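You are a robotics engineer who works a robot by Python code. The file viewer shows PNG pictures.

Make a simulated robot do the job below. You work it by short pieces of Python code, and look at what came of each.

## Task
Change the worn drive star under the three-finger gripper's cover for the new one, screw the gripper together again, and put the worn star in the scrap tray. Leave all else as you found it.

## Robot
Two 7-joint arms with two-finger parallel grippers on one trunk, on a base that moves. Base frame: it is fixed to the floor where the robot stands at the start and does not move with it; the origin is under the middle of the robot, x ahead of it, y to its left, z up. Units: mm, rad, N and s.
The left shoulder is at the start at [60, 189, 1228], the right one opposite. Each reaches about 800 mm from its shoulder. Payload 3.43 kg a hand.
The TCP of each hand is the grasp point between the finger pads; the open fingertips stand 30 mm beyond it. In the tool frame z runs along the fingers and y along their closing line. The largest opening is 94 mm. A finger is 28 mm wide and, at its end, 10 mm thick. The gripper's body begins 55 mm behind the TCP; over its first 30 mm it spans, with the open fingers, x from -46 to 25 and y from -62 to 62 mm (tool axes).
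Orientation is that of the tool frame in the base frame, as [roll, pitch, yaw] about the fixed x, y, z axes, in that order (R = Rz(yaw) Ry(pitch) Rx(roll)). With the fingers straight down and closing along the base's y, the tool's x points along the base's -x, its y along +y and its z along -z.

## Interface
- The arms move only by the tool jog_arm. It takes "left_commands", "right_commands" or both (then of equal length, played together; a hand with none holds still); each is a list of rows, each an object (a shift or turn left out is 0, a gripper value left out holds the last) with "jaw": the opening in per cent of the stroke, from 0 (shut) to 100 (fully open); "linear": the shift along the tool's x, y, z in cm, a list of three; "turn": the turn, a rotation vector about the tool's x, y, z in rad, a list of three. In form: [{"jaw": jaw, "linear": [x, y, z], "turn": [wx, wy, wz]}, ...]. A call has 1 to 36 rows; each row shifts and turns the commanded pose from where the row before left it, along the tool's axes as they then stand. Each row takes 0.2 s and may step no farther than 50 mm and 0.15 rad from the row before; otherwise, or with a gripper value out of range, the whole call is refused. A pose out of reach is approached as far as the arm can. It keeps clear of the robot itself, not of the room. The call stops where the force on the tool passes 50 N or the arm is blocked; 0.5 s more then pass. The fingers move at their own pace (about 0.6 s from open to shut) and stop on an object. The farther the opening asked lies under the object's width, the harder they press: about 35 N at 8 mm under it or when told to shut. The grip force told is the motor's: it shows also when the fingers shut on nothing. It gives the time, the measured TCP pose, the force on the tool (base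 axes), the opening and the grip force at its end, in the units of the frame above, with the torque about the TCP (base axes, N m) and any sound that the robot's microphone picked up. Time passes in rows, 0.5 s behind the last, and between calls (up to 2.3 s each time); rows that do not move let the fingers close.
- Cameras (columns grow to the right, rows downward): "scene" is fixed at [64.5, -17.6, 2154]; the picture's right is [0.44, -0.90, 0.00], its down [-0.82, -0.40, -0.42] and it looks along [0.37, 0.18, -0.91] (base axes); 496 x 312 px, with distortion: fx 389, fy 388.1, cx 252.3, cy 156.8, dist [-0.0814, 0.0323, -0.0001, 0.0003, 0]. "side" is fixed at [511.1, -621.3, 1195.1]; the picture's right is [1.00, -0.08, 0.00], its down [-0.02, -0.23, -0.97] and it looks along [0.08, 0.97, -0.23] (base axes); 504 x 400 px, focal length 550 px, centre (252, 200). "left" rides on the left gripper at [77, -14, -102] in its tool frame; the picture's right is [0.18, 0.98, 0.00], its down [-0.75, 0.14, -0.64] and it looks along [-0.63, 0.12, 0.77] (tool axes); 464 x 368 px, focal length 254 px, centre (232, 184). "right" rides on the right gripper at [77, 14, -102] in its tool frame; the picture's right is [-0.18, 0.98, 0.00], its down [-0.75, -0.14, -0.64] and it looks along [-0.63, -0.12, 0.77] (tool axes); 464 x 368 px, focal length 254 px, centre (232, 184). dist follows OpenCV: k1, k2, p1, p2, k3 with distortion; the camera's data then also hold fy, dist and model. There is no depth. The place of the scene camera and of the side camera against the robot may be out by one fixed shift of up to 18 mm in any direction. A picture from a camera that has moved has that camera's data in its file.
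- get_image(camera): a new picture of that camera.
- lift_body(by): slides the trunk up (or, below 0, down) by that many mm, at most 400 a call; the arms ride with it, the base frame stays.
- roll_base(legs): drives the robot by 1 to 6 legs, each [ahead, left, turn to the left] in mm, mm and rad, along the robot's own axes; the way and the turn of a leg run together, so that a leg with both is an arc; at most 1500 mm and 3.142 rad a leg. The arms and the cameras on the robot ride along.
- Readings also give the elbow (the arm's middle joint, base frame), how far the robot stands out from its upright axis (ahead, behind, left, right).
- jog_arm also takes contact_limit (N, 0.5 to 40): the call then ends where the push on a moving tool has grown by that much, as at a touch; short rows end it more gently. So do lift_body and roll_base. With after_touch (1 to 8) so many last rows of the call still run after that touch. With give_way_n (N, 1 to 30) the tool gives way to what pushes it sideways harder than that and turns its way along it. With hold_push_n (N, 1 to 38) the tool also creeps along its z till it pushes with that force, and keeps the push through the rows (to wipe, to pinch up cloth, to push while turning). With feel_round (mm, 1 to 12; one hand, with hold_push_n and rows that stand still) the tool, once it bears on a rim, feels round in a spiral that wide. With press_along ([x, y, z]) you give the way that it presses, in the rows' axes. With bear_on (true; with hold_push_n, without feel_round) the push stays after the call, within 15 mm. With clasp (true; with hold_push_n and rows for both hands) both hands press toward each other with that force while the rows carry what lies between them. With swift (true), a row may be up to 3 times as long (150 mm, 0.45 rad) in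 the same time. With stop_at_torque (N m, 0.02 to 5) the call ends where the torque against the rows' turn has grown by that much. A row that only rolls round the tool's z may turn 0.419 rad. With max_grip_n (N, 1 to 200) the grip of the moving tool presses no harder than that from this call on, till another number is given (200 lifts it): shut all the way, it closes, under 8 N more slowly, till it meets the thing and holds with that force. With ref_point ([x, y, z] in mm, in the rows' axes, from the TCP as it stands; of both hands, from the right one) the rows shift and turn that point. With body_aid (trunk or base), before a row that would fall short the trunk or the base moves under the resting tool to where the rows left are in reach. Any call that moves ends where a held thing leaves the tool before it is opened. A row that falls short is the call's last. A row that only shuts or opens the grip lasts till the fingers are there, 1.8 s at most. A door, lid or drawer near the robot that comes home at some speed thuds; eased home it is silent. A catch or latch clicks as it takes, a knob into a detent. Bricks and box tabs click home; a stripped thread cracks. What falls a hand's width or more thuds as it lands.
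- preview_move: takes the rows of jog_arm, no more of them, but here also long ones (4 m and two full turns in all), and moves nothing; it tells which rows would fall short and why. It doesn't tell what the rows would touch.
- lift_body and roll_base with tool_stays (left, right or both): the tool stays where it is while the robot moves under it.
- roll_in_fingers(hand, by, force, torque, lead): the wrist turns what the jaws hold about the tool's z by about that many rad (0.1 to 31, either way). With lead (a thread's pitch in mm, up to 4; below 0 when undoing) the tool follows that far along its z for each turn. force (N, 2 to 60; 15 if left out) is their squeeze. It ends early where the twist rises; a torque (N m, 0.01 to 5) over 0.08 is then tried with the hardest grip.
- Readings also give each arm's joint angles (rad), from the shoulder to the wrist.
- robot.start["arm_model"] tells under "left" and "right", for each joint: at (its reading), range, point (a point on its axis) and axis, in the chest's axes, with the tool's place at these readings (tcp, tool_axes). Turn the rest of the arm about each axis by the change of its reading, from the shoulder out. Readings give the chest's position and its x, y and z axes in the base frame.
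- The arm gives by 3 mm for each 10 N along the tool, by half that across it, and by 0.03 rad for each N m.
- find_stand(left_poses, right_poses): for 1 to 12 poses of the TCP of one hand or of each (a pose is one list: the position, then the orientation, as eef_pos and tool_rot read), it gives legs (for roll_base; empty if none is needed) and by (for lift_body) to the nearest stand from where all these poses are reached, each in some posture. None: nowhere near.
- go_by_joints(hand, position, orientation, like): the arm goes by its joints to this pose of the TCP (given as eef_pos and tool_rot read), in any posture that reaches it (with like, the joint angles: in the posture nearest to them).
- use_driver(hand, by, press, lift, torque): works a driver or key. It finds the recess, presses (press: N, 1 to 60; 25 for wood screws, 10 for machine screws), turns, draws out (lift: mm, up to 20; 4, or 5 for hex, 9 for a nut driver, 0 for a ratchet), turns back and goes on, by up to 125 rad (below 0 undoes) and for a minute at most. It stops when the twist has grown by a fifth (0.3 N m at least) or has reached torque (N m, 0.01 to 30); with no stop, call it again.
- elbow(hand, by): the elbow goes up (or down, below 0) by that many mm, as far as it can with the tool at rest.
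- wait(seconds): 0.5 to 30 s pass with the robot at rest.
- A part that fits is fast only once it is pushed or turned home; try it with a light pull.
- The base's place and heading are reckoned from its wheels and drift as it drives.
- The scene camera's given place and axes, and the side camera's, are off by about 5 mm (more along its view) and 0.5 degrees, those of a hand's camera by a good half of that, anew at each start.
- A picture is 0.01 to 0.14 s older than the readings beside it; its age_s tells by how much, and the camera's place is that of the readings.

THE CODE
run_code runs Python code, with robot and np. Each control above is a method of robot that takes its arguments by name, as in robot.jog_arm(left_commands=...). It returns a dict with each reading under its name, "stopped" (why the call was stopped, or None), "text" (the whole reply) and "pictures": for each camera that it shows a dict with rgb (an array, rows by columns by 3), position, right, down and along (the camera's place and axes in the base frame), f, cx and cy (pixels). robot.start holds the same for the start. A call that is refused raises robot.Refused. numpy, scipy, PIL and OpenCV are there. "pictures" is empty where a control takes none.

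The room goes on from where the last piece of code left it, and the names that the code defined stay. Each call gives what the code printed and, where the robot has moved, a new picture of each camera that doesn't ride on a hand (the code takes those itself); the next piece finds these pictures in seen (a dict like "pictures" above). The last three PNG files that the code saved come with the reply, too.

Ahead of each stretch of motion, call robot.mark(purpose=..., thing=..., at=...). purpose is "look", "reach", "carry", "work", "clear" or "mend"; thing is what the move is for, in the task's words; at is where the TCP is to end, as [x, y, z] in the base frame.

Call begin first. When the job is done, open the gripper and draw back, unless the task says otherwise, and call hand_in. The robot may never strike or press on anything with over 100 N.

Request:
begin()

```text
The code runs in /workdir/runs/start0.
t: 0.0
left_eef_pos: [397.4, 503.7, 1019.8]
left_tool_rot: [-3.139, -0.002, 3.141]
left_contact_force: [-0.5, 0.8, -0.1]
left_wrist_torque: [0.02, -0.01, 0.0]
left_opening: 93.8
left_finger_force: 0.1
left_joint angles: [0.75, 0.799, 0.098, 1.545, 0.0, 0.7, -0.75]
left_elbow: [249.9, 369.2, 1414.6]
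right_eef_pos: [308.2, -165.9, 1043.3]
right_tool_rot: [-3.14, 0.001, -3.14]
right_contact_force: [0.0, -0.1, 0.2]
right_wrist_torque: [0.0, 0.0, 0.02]
right_opening: 93.9
right_finger_force: 0.0
right_joint angles: [-0.087, -0.031, 0.689, 2.124, 0.0, 0.36, 0.087]
right_elbow: [176.6, -177.6, 1491.7]
trunk travel left (down, up): [-800.0, 190.0]
robot x, y, heading: [-1.4, -1.0, -0.003]
stands out: [453.0, 230.0, 566.0, 259.0]
chest position: [2.0, 1.4, 1228.5]
chest axes: [[1.0, 0.0, -0.0012], [0.0, 1.0, -0.001], [0.0012, 0.001, 1.0]]
at 0 s; pictures: scene, side
```

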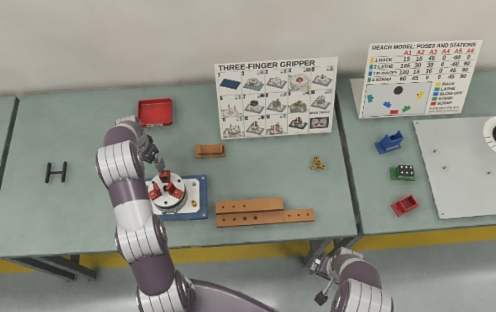

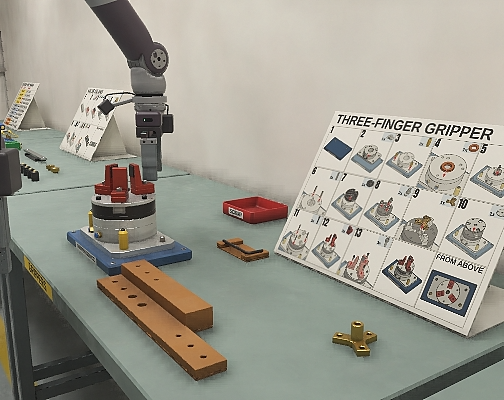

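```python
import cv2, json
from PIL import Image
print(robot.start.keys())
for k,v in robot.start.items():
    if k not in ('pictures','text'): print(k, v)
for k,p in robot.start['pictures'].items():
    print(k,{a:b for a,b in p.items() if a!='rgb'})
def save(p,name,s=3,box=None):
    im=p['rgb'] if isinstance(p,dict) else p
    if box is not None: im=im[box[1]:box[3],box[0]:box[2]]
    im=cv2.resize(np.ascontiguousarray(im).astype(np.uint8),None,fx=s,fy=s,interpolation=cv2.INTER_CUBIC)
    Image.fromarray(im).save(name)
save(robot.start['pictures']['scene'],'scene.png',3)
save(robot.start['pictures']['side'],'side.png',3)
r=robot.get_image(camera='left')
print(r.keys(), r.get('text'))
```

```text
dict_keys(['stopped', 'text', 't', 'left_eef_pos', 'left_tool_rot', 'left_contact_force', 'left_wrist_torque', 'left_opening', 'left_finger_force', 'left_joint angles', 'left_elbow', 'right_eef_pos', 'right_tool_rot', 'right_contact_force', 'right_wrist_torque', 'right_opening', 'right_finger_force', 'right_joint angles', 'right_elbow', 'trunk travel left (down, up)', 'robot x, y, heading', 'stands out', 'chest position', 'chest axes', 'pictures', 'arm_model'])
stopped None
t 0.0
left_eef_pos [397.4, 503.7, 1019.8]
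left_tool_rot [-3.139, -0.002, 3.141]
left_contact_force [-0.5, 0.8, -0.1]
left_wrist_torque [0.02, -0.01, 0.0]
left_opening 93.8
left_finger_force 0.1
left_joint angles [0.75, 0.799, 0.098, 1.545, 0.0, 0.7, -0.75]
left_elbow [249.9, 369.2, 1414.6]
right_eef_pos [308.2, -165.9, 1043.3]
right_tool_rot [-3.14, 0.001, -3.14]
right_contact_force [0.0, -0.1, 0.2]
right_wrist_torque [0.0, 0.0, 0.02]
right_opening 93.9
right_finger_force 0.0
right_joint angles [-0.087, -0.031, 0.689, 2.124, 0.0, 0.36, 0.087]
right_elbow [176.6, -177.6, 1491.7]
trunk travel left (down, up) [-800.0, 190.0]
robot x, y, heading [-1.4, -1.0, -0.003]
stands out [453.0, 230.0, 566.0, 259.0]
chest position [2.0, 1.4, 1228.5]
chest axes [[1.0, 0.0, -0.0012], [0.0, 1.0, -0.001], [0.0012, 0.001, 1.0]]
arm_model {'left': {'at': [0.75032, 0.79936, 0.09739, 1.54497, 0.0, 0.6997, -0.75032], 'range': [[-2.25147, 2.25147], [-0.31416, 2.70526], [-0.45379, 1.65806], [0.03491, 2.56563], [-2.86234, 2.86234], [-2.00713, 0.95993], [-3.00197, 3.00197]], 'point': [[58.6, 187.7, -99.3], [58.5, 187.6, 0.7], [141.6, 265.1, 111.5], [248.1, 364.3, 183.8], [308.3, 420.5, 140.0], [395.2, 501.4, -0.5], [395.3, 501.5, -70.5]], 'axis': [[-0.0012, -0.001, 1.0], [-0.6819, 0.7315, -0.0001], [-0.6819, 0.7315, -0.0001], [-0.6819, 0.7315, -0.0001], [-0.4721, -0.44, 0.7639], [-0.6819, 0.7314, -0.0001], [-0.0014, -0.0011, 1.0]], 'slides': [False, False, False, False, False, False, False], 'tcp': [395.4, 501.6, -205.5], 'tool_axes': [[-1.0, 0.0, -0.0014], [0.0, 1.0, 0.0011], [0.0014, 0.0011, -1.0]]}, 'right': {'at': [-0.08796, -0.03159, 0.68993, 2.12337, -0.00017, 0.35971, 0.08796], 'range': [[-2.25147, 2.25147], [-0.31416, 2.70526], [-0.45379, 1.65806], [0.03491, 2.56563], [-2.86234, 2.86234], [-2.00713, 0.95993], [-3.00197, 3.00197]],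 'point': [[58.6, -190.0, -99.7], [58.5, -190.1, 0.3], [53.3, -190.7, 159.0], [177.3, -179.9, 263.5], [240.0, -174.3, 194.8], [304.7, -168.4, 22.7], [304.8, -168.4, -47.3]], 'axis': [[0.0012, 0.001, -1.0], [-0.0878, 0.9961, 0.0009], [-0.0878, 0.9961, 0.0009], [-0.0878, 0.9961, 0.0009], [0.3519, 0.0319, -0.9355], [-0.0879, 0.9961, 0.0009], [0.0013, 0.001, -1.0]], 'slides': [False, False, False, False, False, False, False], 'tcp': [305.0, -168.2, -182.3], 'tool_axes': [[-1.0, -0.0001, -0.0013], [-0.0001, 1.0, 0.001], [0.0013, 0.001, -1.0]]}}
scene {'position': array([  64.5,  -17.6, 2154. ]), 'right': array([ 0.4365, -0.8997,  0.    ]), 'down': array([-0.8184, -0.3971, -0.4154]), 'along': array([ 0.3737,  0.1813, -0.9097]), 'f': 389.0, 'cx': 252.3, 'cy': 156.8, 'fy': 388.1, 'dist': array([-0.0814,  0.0323, -0.0001,  0.0003,  0.    ]), 'model': 'radial', 'age_s': 0.124}
right {'position': array([ 229.2, -153.1, 1146.1]), 'right': array([ 1.853e-01,  9.827e-01, -1.000e-04]), 'down': array([ 0.7537, -0.1421,  0.6418]), 'along': array([ 0.6306, -0.119 , -0.7669]), 'f': 254.3, 'cx': 232.0, 'cy': 184.0, 'age_s': 0.141}
left {'position': array([ 320. ,  489.7, 1121.2]), 'right': array([-1.838e-01,  9.830e-01, -7.000e-04]), 'down': array([0.7538, 0.1414, 0.6418]), 'along': array([ 0.6309,  0.1174, -0.767 ]), 'f': 254.3, 'cx': 232.0, 'cy': 184.0, 'age_s': 0.14}
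side {'position': array([ 511.1, -621.3, 1195.1]), 'right': array([ 0.9966, -0.0826,  0.    ]), 'down': array([-0.0192, -0.232 , -0.9725]), 'along': array([ 0.0803,  0.9692, -0.2328]), 'f': 549.5, 'cx': 252.0, 'cy': 200.0, 'age_s': 0.138}
dict_keys(['stopped', 'text', 'taken', 'pictures']) taken
at 0 s; pictures: scene.png, side.png
```

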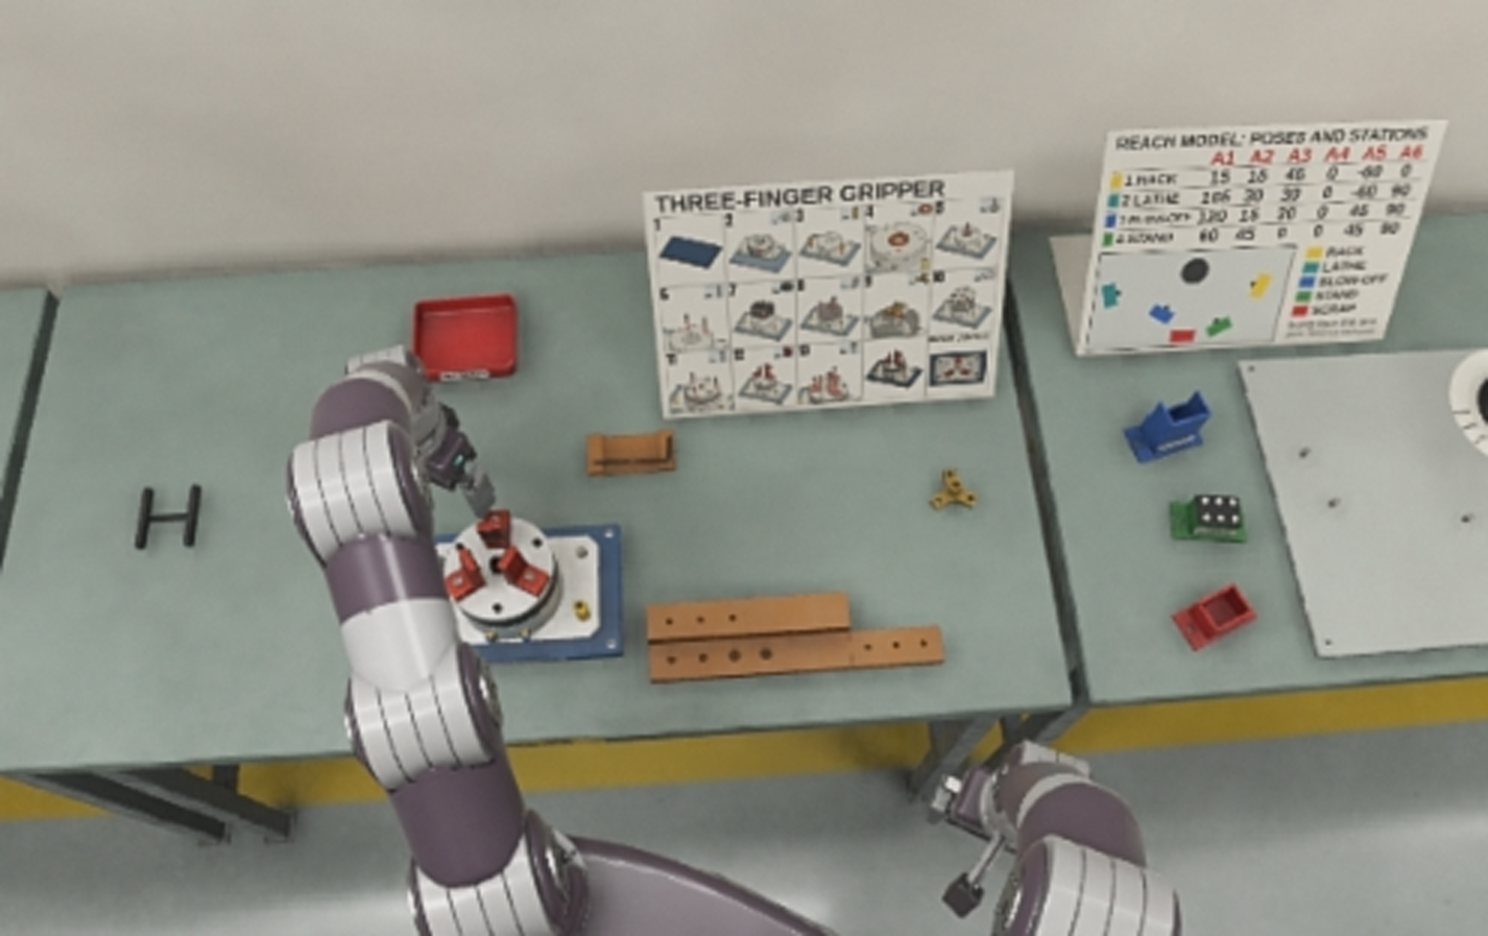

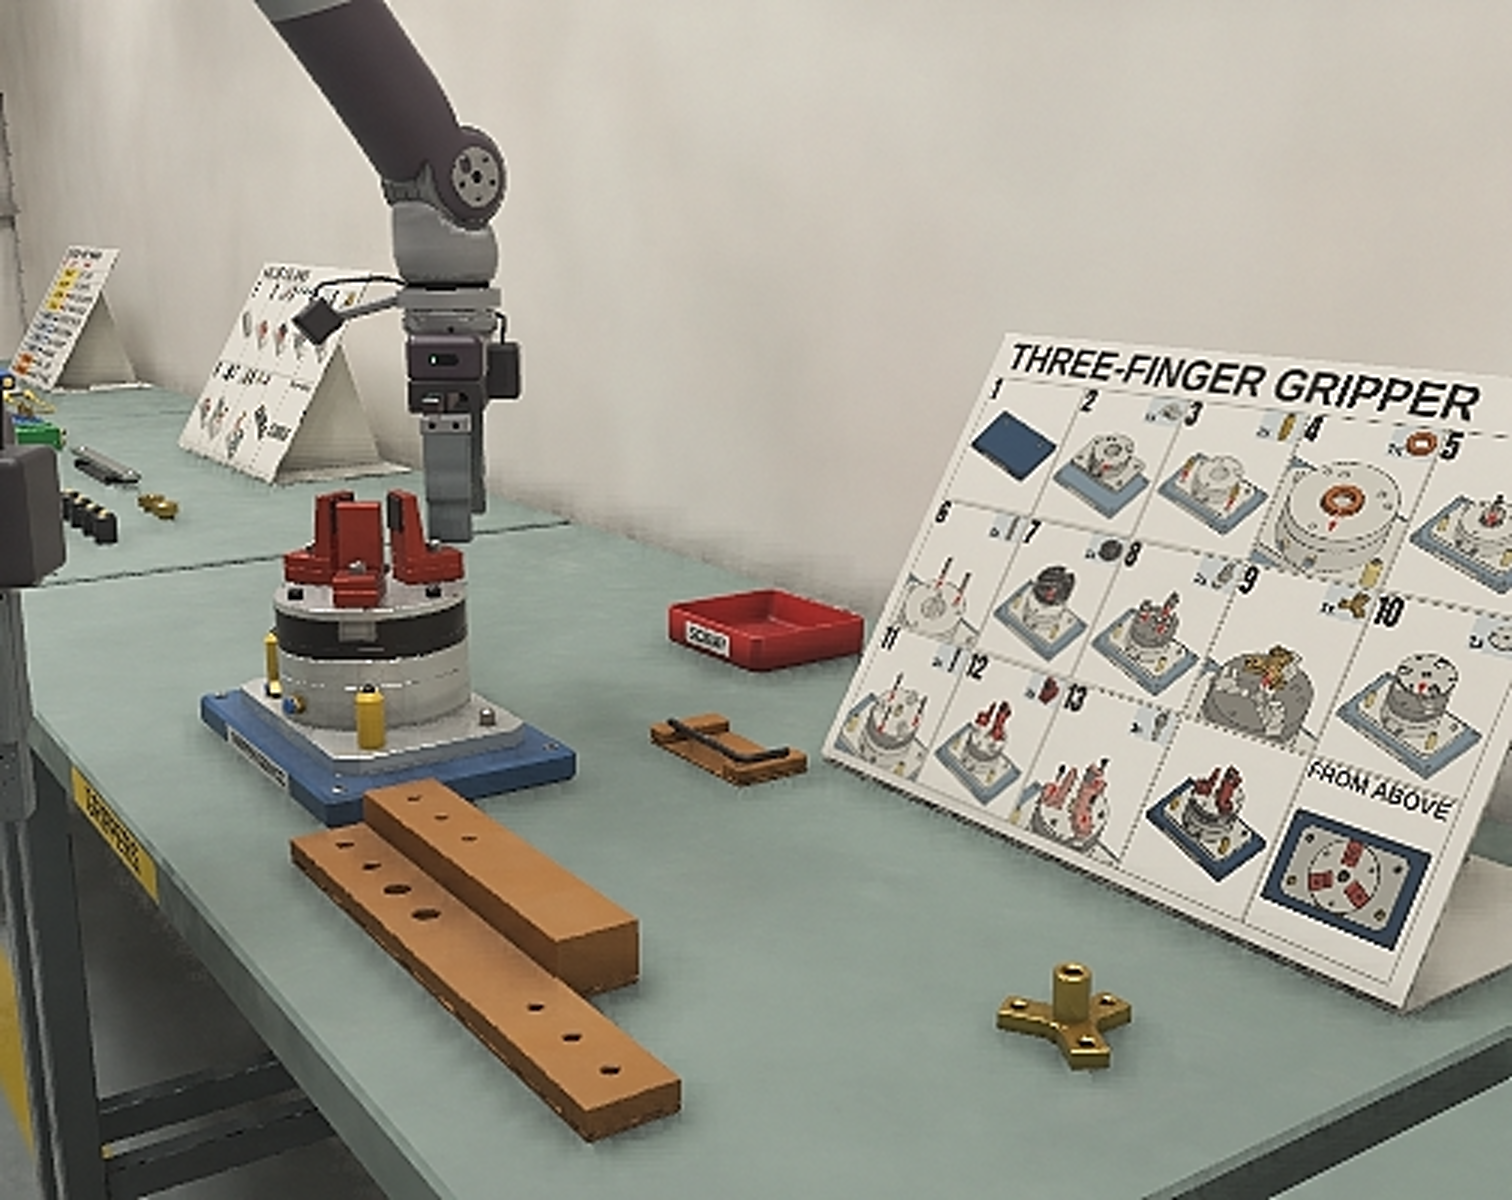

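```python
L=robot.get_image(camera='left')['pictures']['left']
R_=robot.get_image(camera='right')['pictures']['right']
save(L,'left.png',3); save(R_,'right.png',3)
def stack(cam,n=8):
    ps=[robot.get_image(camera=cam)['pictures'][cam] for i in range(n)]
    p=dict(ps[-1]); p['rgb']=np.mean([q['rgb'].astype(float) for q in ps],0); 
    print('noise',np.std(ps[0]['rgb'].astype(float)-ps[-1]['rgb']))
    return p
S=stack('side')
save(S,'poster.png',7,(270,105,504,345))
```

```text
noise 1.08198325751099
at 0 s; pictures: left.png, right.png, poster.png
```

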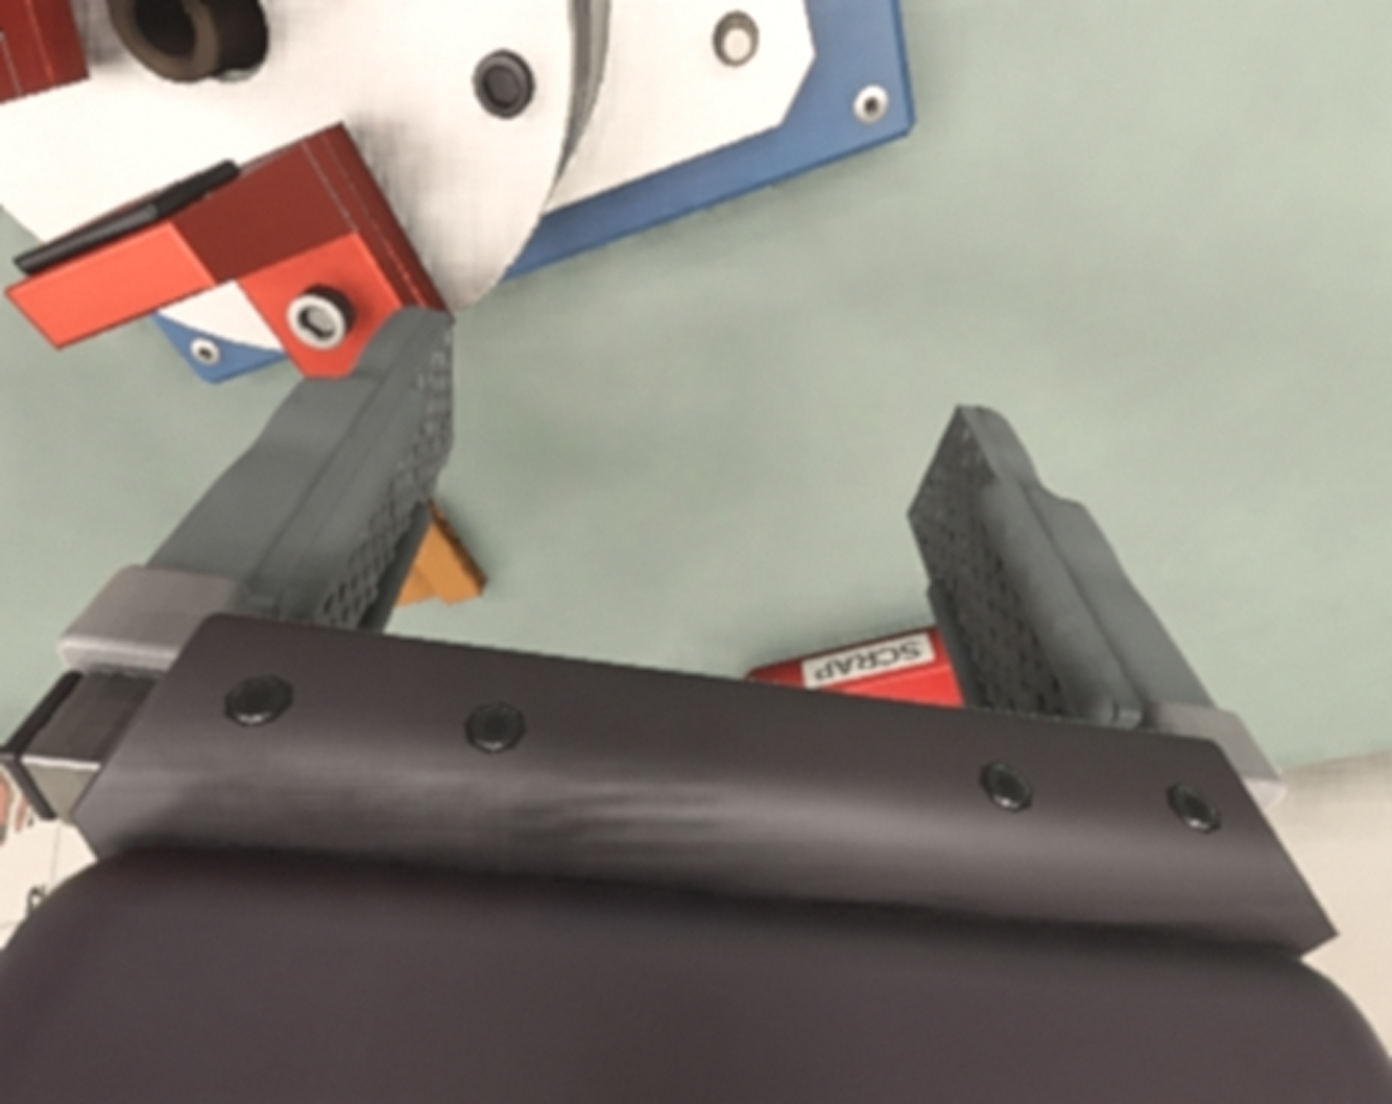

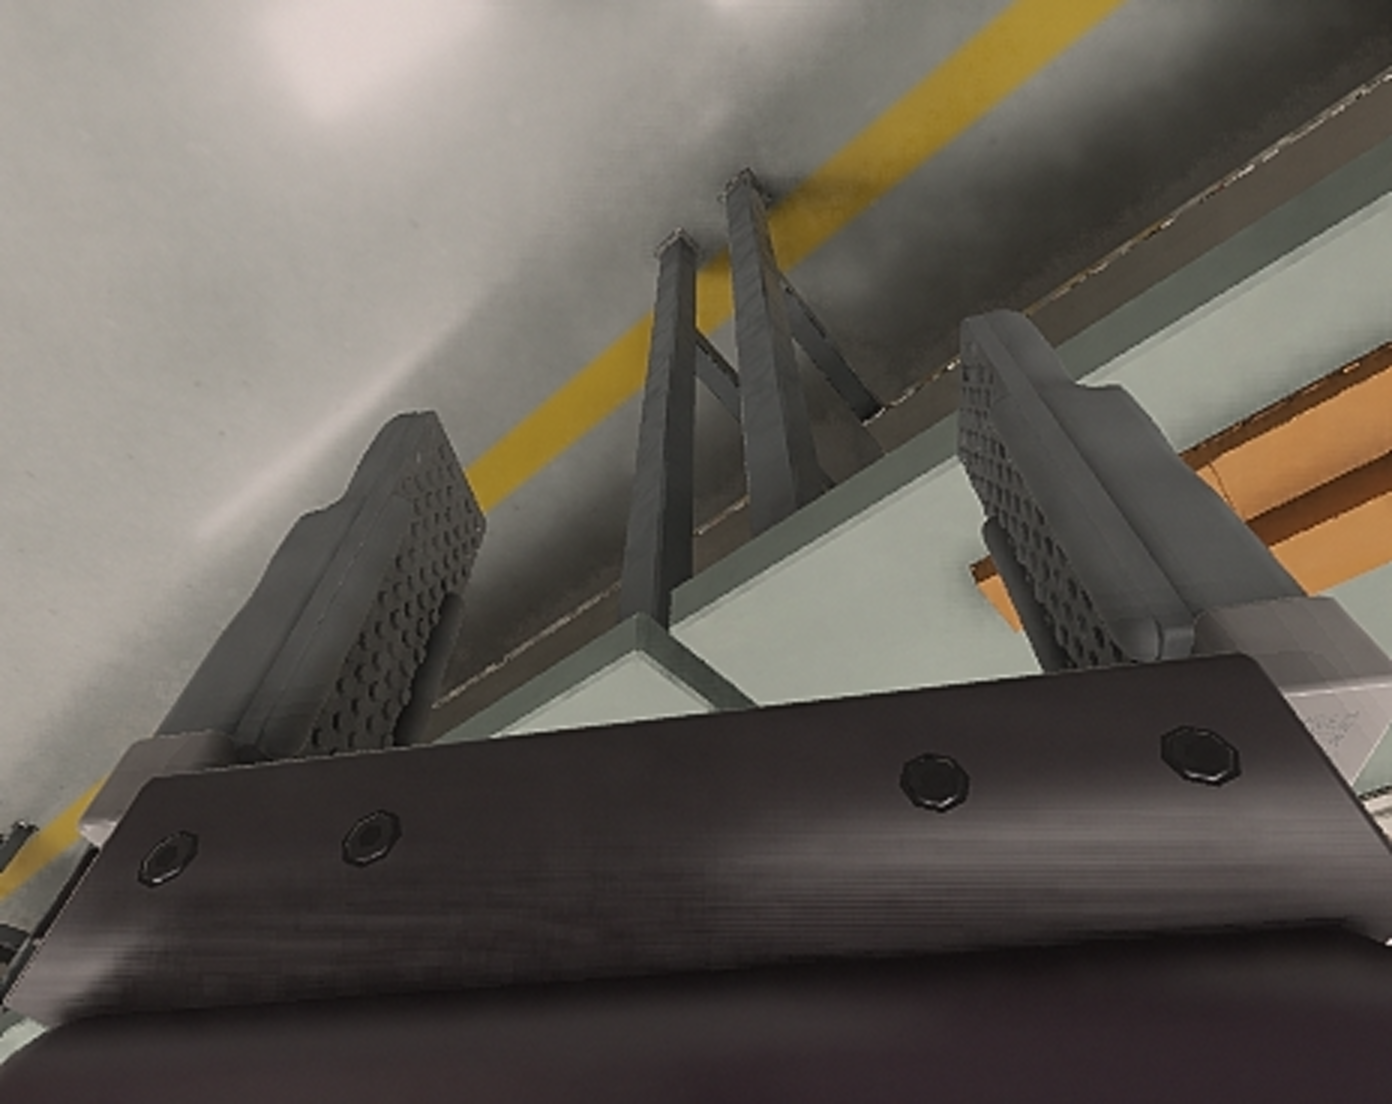

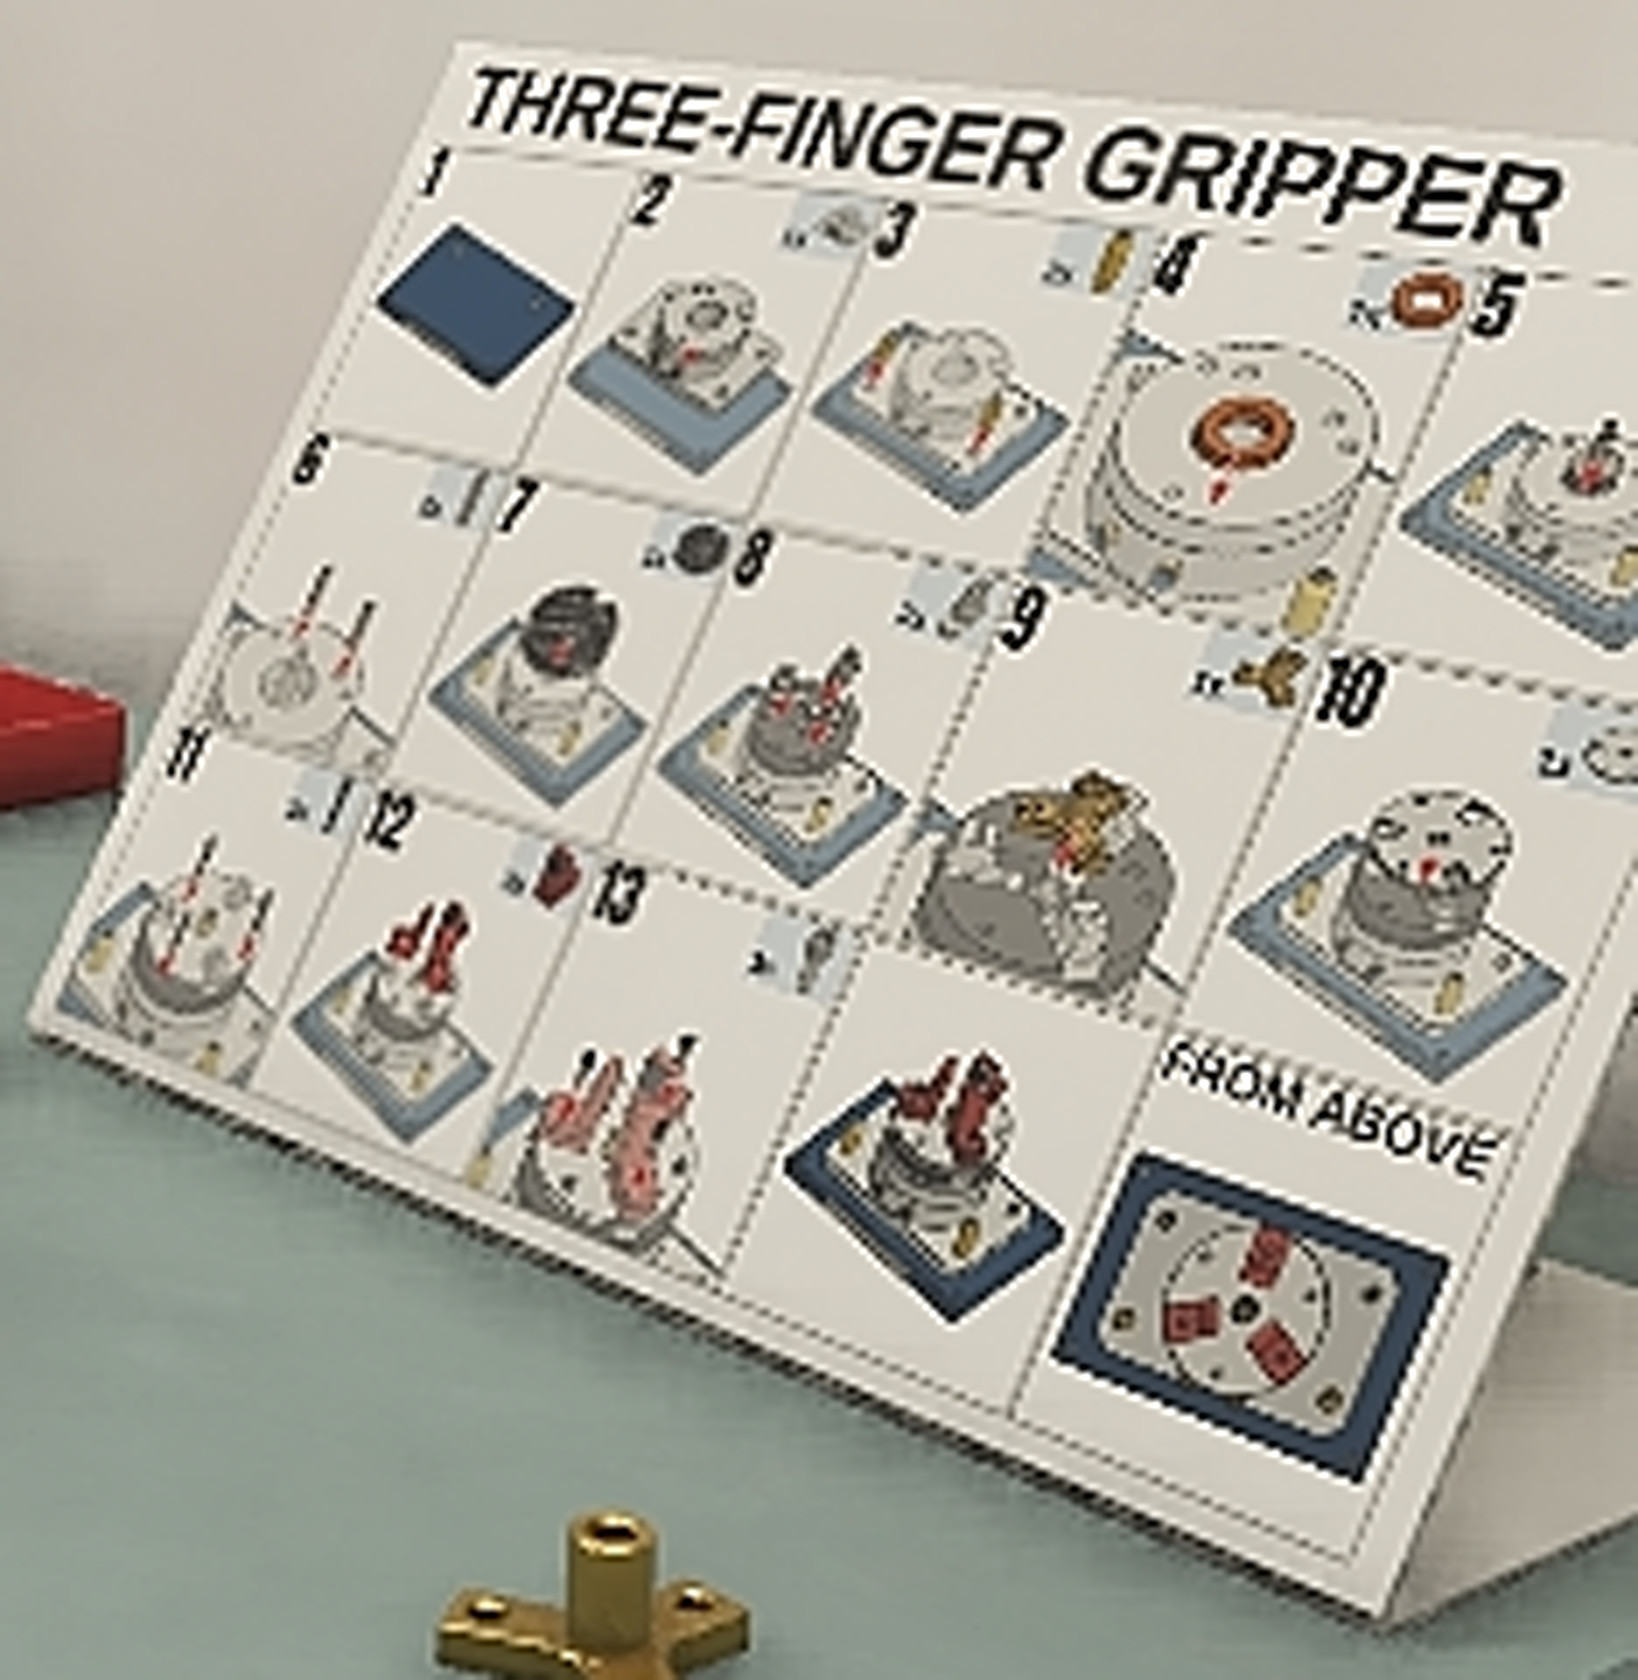

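```python
save(S,'a.png',10,(60,150,200,285))
save(S,'b.png',12,(205,185,300,275))
C=stack('scene')
save(C,'c.png',7,(30,90,250,240))
```

```text
noise 1.0827893732884086
at 0 s; pictures: a.png, b.png, c.png
```

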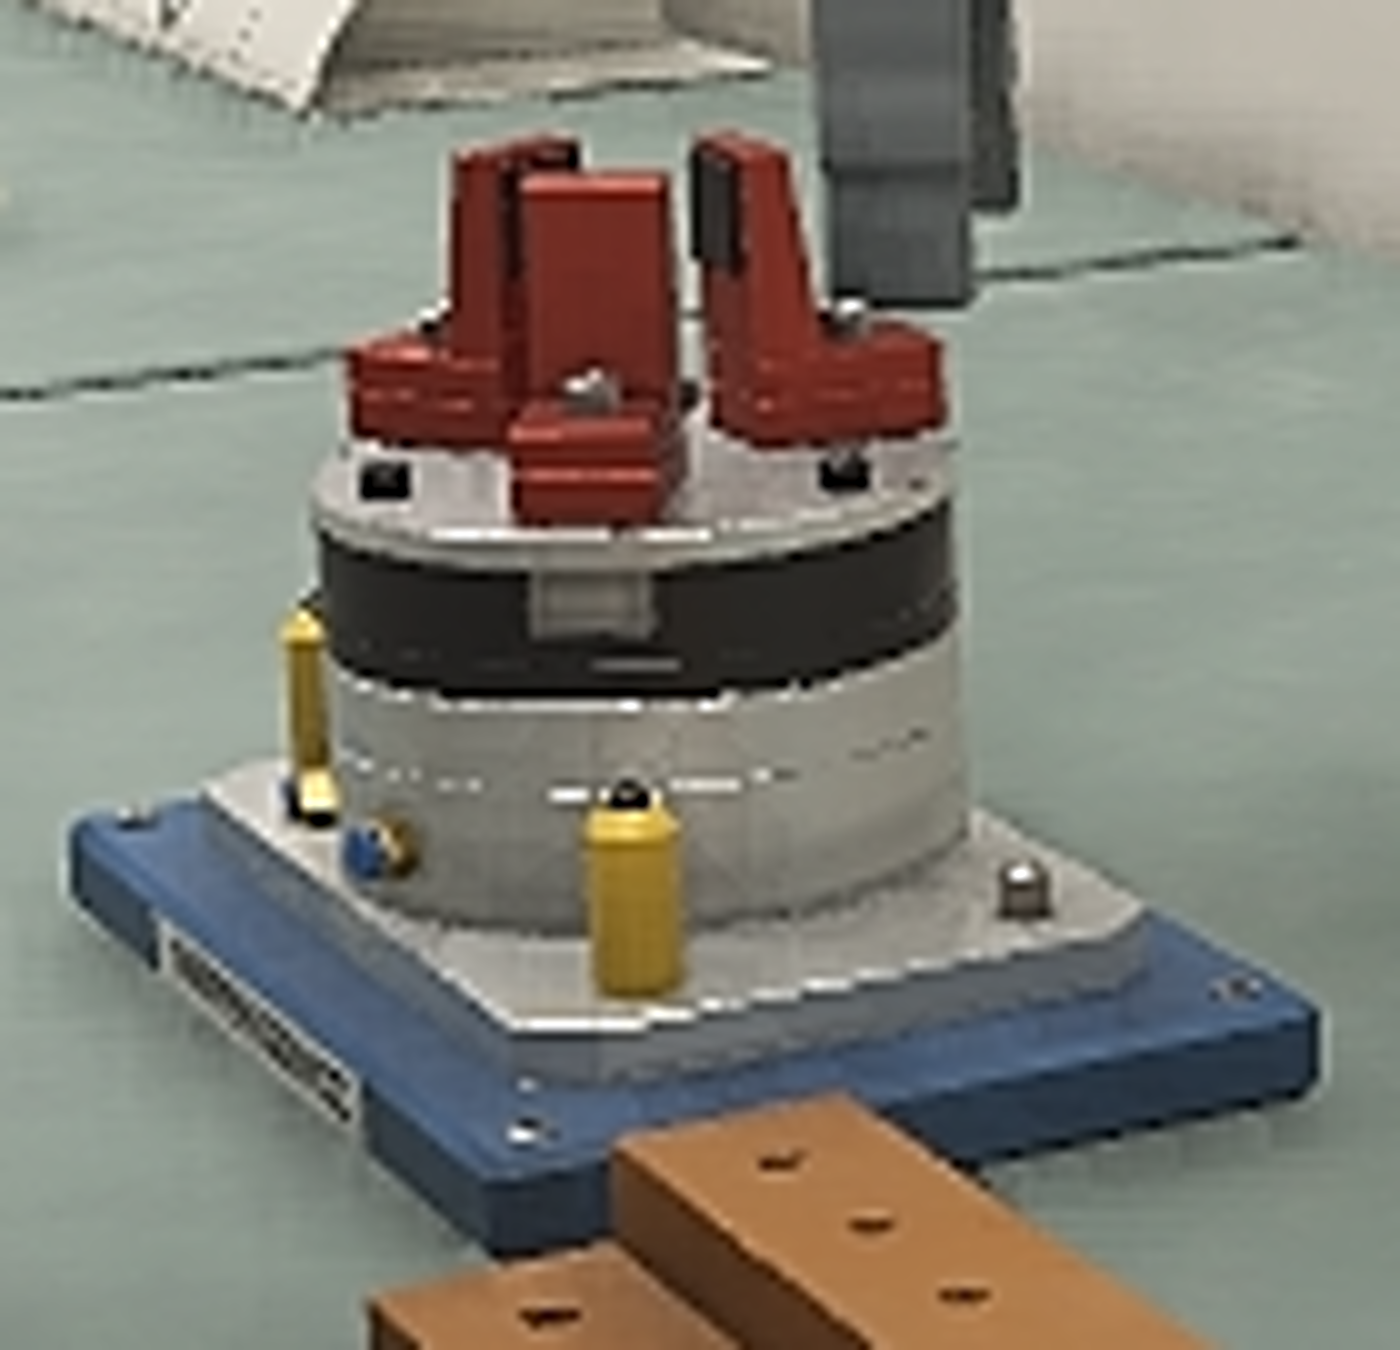

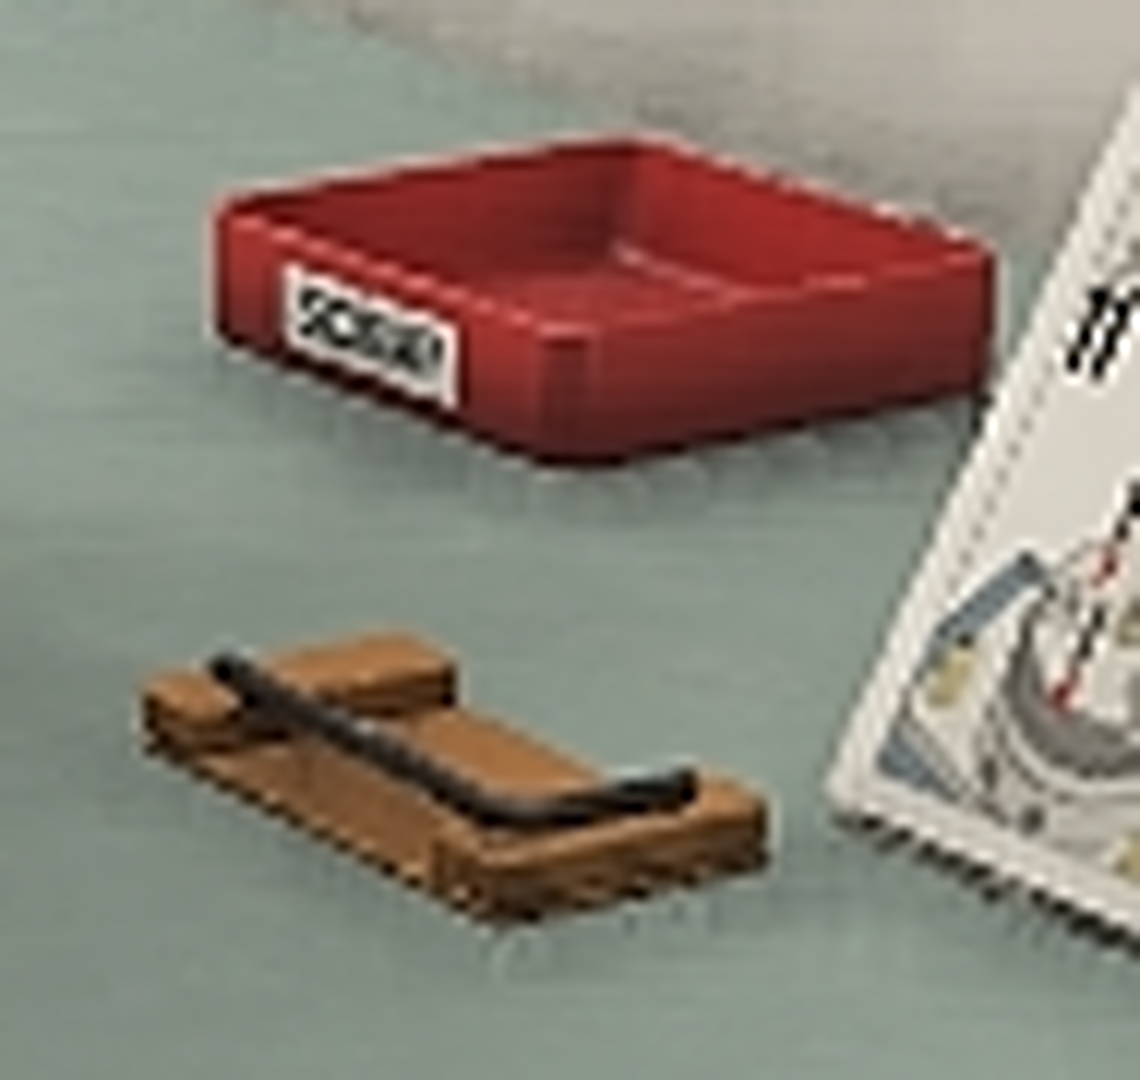

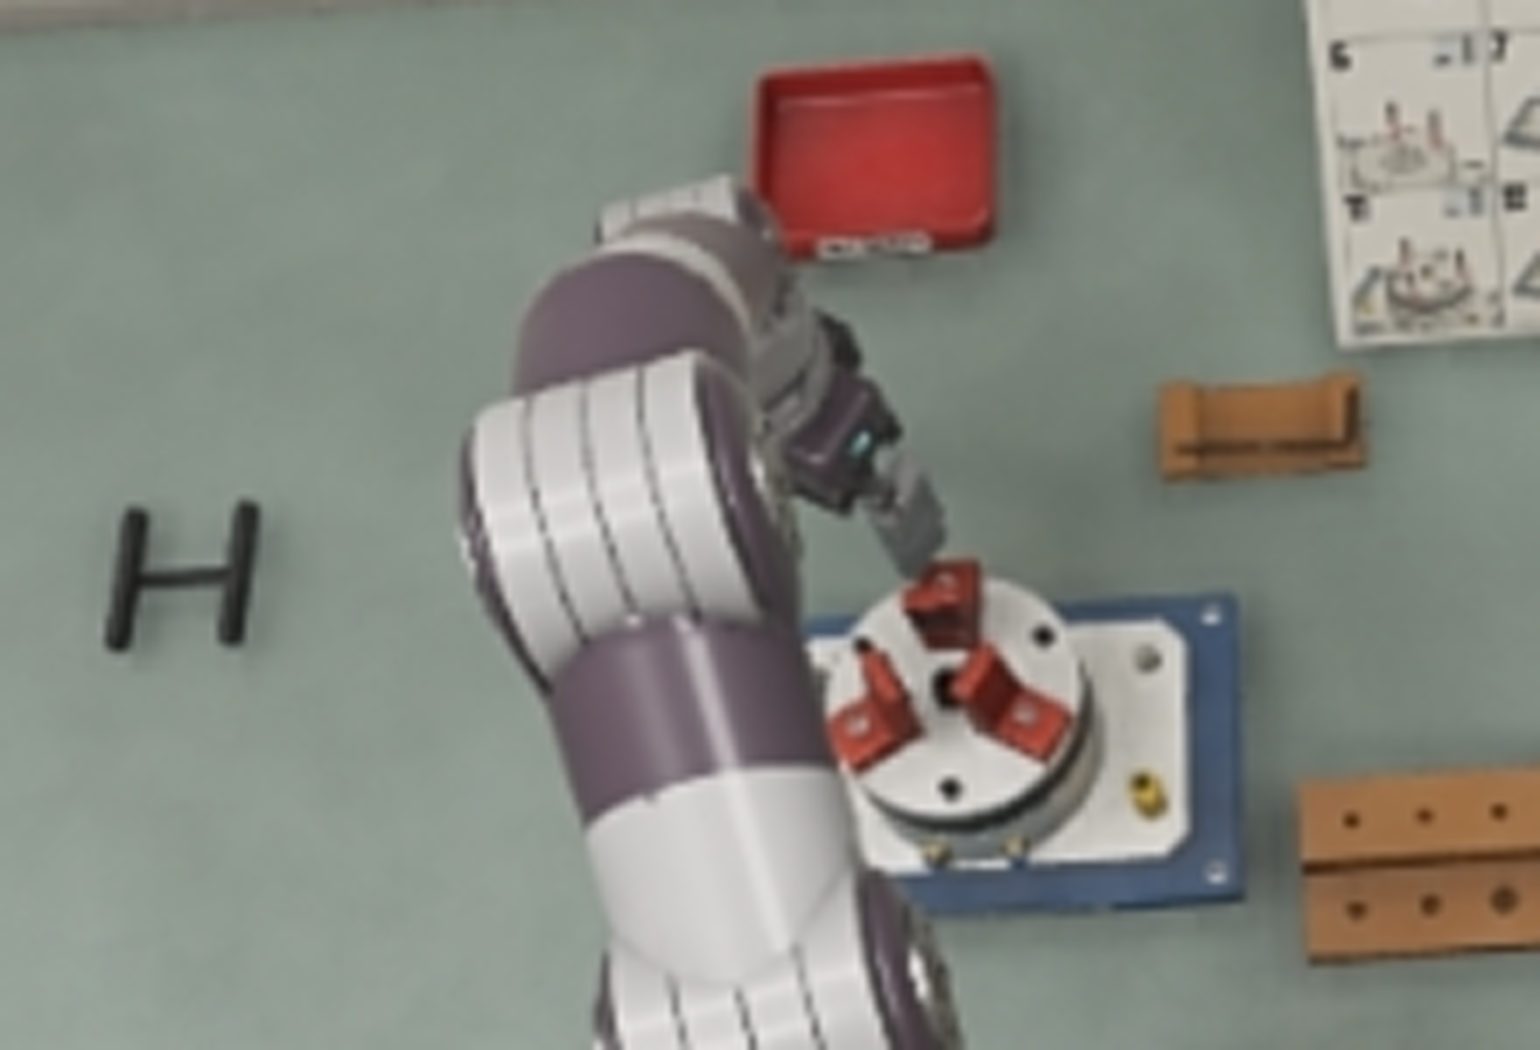

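```python
from scipy.spatial.transform import Rotation as Rot
from scipy.optimize import least_squares
np.set_printoptions(precision=2,suppress=True,linewidth=160)
def Kof(p): return np.array([[p['f'],0,p['cx']],[0,p.get('fy',p['f']),p['cy']],[0,0,1.]])
def axes(p):
    M=np.array([p['right'],p['down'],p['along']],float)
    U,_,Vt=np.linalg.svd(M); return U@Vt
def ray(p,u,v):
    if 'dist' in p:
        x,y=cv2.undistortPoints(np.array([[[u,v]]],float),Kof(p),np.array(p['dist'],float))[0,0]
    else: x,y=(u-p['cx'])/p['f'],(v-p['cy'])/p['f']
    d=axes(p).T@np.array([x,y,1.]); return np.array(p['position'],float),d/np.linalg.norm(d)
def proj(p,P):
    P=np.atleast_2d(np.array(P,float)); Q=(P-np.array(p['position']))@axes(p).T
    x=Q[:,0]/Q[:,2]; y=Q[:,1]/Q[:,2]
    if 'dist' in p:
        k1,k2,p1,p2,k3=p['dist']; r2=x*x+y*y; g=1+k1*r2+k2*r2*r2+k3*r2**3
        x,y=x*g+2*p1*x*y+p2*(r2+2*x*x), y*g+p1*(r2+2*y*y)+2*p2*x*y
    return np.c_[p['cx']+p['f']*x,p['cy']+p.get('fy',p['f'])*y]
def onz(p,u,v,z):
    o,d=ray(p,u,v); return o+d*(z-o[2])/d[2]
def tri(*obs):
    A=np.zeros((3,3));b=np.zeros(3); rs=[ray(*o) for o in obs]
    for o,d in rs:
        M=np.eye(3)-np.outer(d,d);A+=M;b+=M@o
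    P=np.linalg.solve(A,b)
    return P,[round(float(np.linalg.norm(np.cross(P-o,d))),1) for o,d in rs]
# pixel convention: continuous coordinates (pixel corner at 0)
def z2(x,y,s,box=(0,0)): return (box[0]+x/s,box[1]+y/s)
sc=lambda x,y:(C,*z2(x,y,7,(30,90))); sc3=lambda x,y:(C,x/3,y/3)
sa=lambda x,y:(S,*z2(x,y,10,(60,150))); sd3=lambda x,y:(S,x/3,y/3); sb=lambda x,y:(S,*z2(x,y,12,(205,185)))
lf=lambda x,y:(L,x/3,y/3)
print('blk near',tri(sc(951,787),sa(385,468)))
print('blk right',tri(sc(1043,634),sa(845,458)))
print('silver right',tri(sc(1024,713),sa(590,378)))
print('silver far',tri(sc(945,582),sa(848,305)), tri(sa(848,305),lf(317,320)),tri(sc(945,582),lf(317,320)))
print('silver left',tri(sc(858,724),sa(438,310)))
print('blk left',tri(sc(863,646),lf(503,85)))
print('blue hole',tri(sc(1212,613),sa(1238,988)),tri(sc(1215,871),sa(527,1132)))
print('star top',tri(sc3(952,473),sd3(1072,970)))
print('rack holes',tri(sc(1352,820),sa(782,1161)),tri(sc(1425,816),sa(872,1225)),tri(sc(1498,811),sa(965,1295)))
print('rack low',tri(sc3(868,647),sd3(535,1007)),tri(sc3(896,645),sd3(571,1037)),tri(sc3(924,643),sd3(610,1070)))
print('key',tri(sc(1177,450),sb(215,660)),tri(sc(1350,440),sb(510,812)),tri(sc(1352,388),sb(695,782)))
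print('rack corner',tri(sc3(943,662),sd3(590,1138)))
```

```text
blk near (array([297.62, 404.  , 957.75]), [9.4, 9.4])
blk right (array([382.72, 403.53, 957.71]), [9.9, 9.9])
silver right (array([339.47, 384.73, 978.27]), [9.6, 9.6])
silver far (array([379.54, 451.14, 977.78]), [9.6, 9.6]) (array([390.47, 431.03, 984.85]), [0.5, 0.5]) (array([ 369.84,  439.78, 1007.54]), [7.8, 7.8])
silver left (array([300.68, 450.8 , 978.54]), [9.2, 9.2])
blk left (array([335.22, 464.58, 982.18]), [10.5, 10.5])
blue hole (array([455.22, 364.22, 863.3 ]), [10.1, 10.1]) (array([335.4 , 297.96, 863.03]), [9.4, 9.4])
star top (array([697.67,  24.09, 869.99]), [5.1, 5.1])
rack holes (array([385.51, 246.98, 874.78]), [9.6, 9.6]) (array([403.19, 215.73, 874.83]), [9.8, 9.8]) (array([420.84, 184.57, 874.77]), [9.5, 9.5])
rack low (array([461.5 ,  31.09, 857.29]), [9.0, 9.0]) (array([477.63,   2.93, 857.51]), [9.1, 9.1]) (array([493.82, -25.32, 857.52]), [9.0, 9.0])
key (array([530.  , 426.45, 858.57]), [10.5, 10.5]) (array([574.11, 346.7 , 858.32]), [9.6, 9.6]) (array([603.31, 360.22, 857.33]), [10.7, 10.7])
rack corner (array([486.17, -53.82, 845.2 ]), [8.9, 8.9])
at 0 s; pictures: none, as the robot has not moved
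```

```python
import time
save(S,'a.png',10,(90,60,190,190))
# rectified poster from side camera
src=np.float32([[270+455/7,105+45/7],[270+1950/7,105+170/7],[270+1385/7,105+1615/7],[270+28/7,105+1030/7]])-0.5
H_=cv2.getPerspectiveTransform(src,np.float32([[0,0],[1600,0],[1600,1150],[0,1150]]))
Image.fromarray(cv2.warpPerspective(S['rgb'].astype(np.uint8),H_,(1600,1150),flags=cv2.INTER_LANCZOS4)).save('b.png')
save(C,'c.png',11,(210,52,345,145))
for n,pt in dict(e1=(0,770),e2=(1070,708),tray=(466,350),H=(168,517),back1=(60,292),back2=(640,252),post1=(665,417),post2=(995,397),rk1=(651,682),rk2=(943,662),star=(953,493)).items():
    print(n,onz(*sc3(*pt),843))
print([m for m in dir(robot) if not m.startswith('_')])
```

```text
e1 [-112.27  855.85  843.  ]
e2 [ 490.45 -207.25  843.  ]
tray [593.12 660.63 843.  ]
H [227.94 871.33 843.  ]
back1 [ 428.62 1219.56  843.  ]
back2 [827.48 528.8  843.  ]
post1 [619.27 380.49 843.  ]
post2 [828.59  15.38 843.  ]
rk1 [310.23 236.28 843.  ]
rk2 [477.73 -55.62 843.  ]
star [680.61  13.93 843.  ]
['Refused', 'start']
at 0 s; pictures: a.png, b.png, c.png
```

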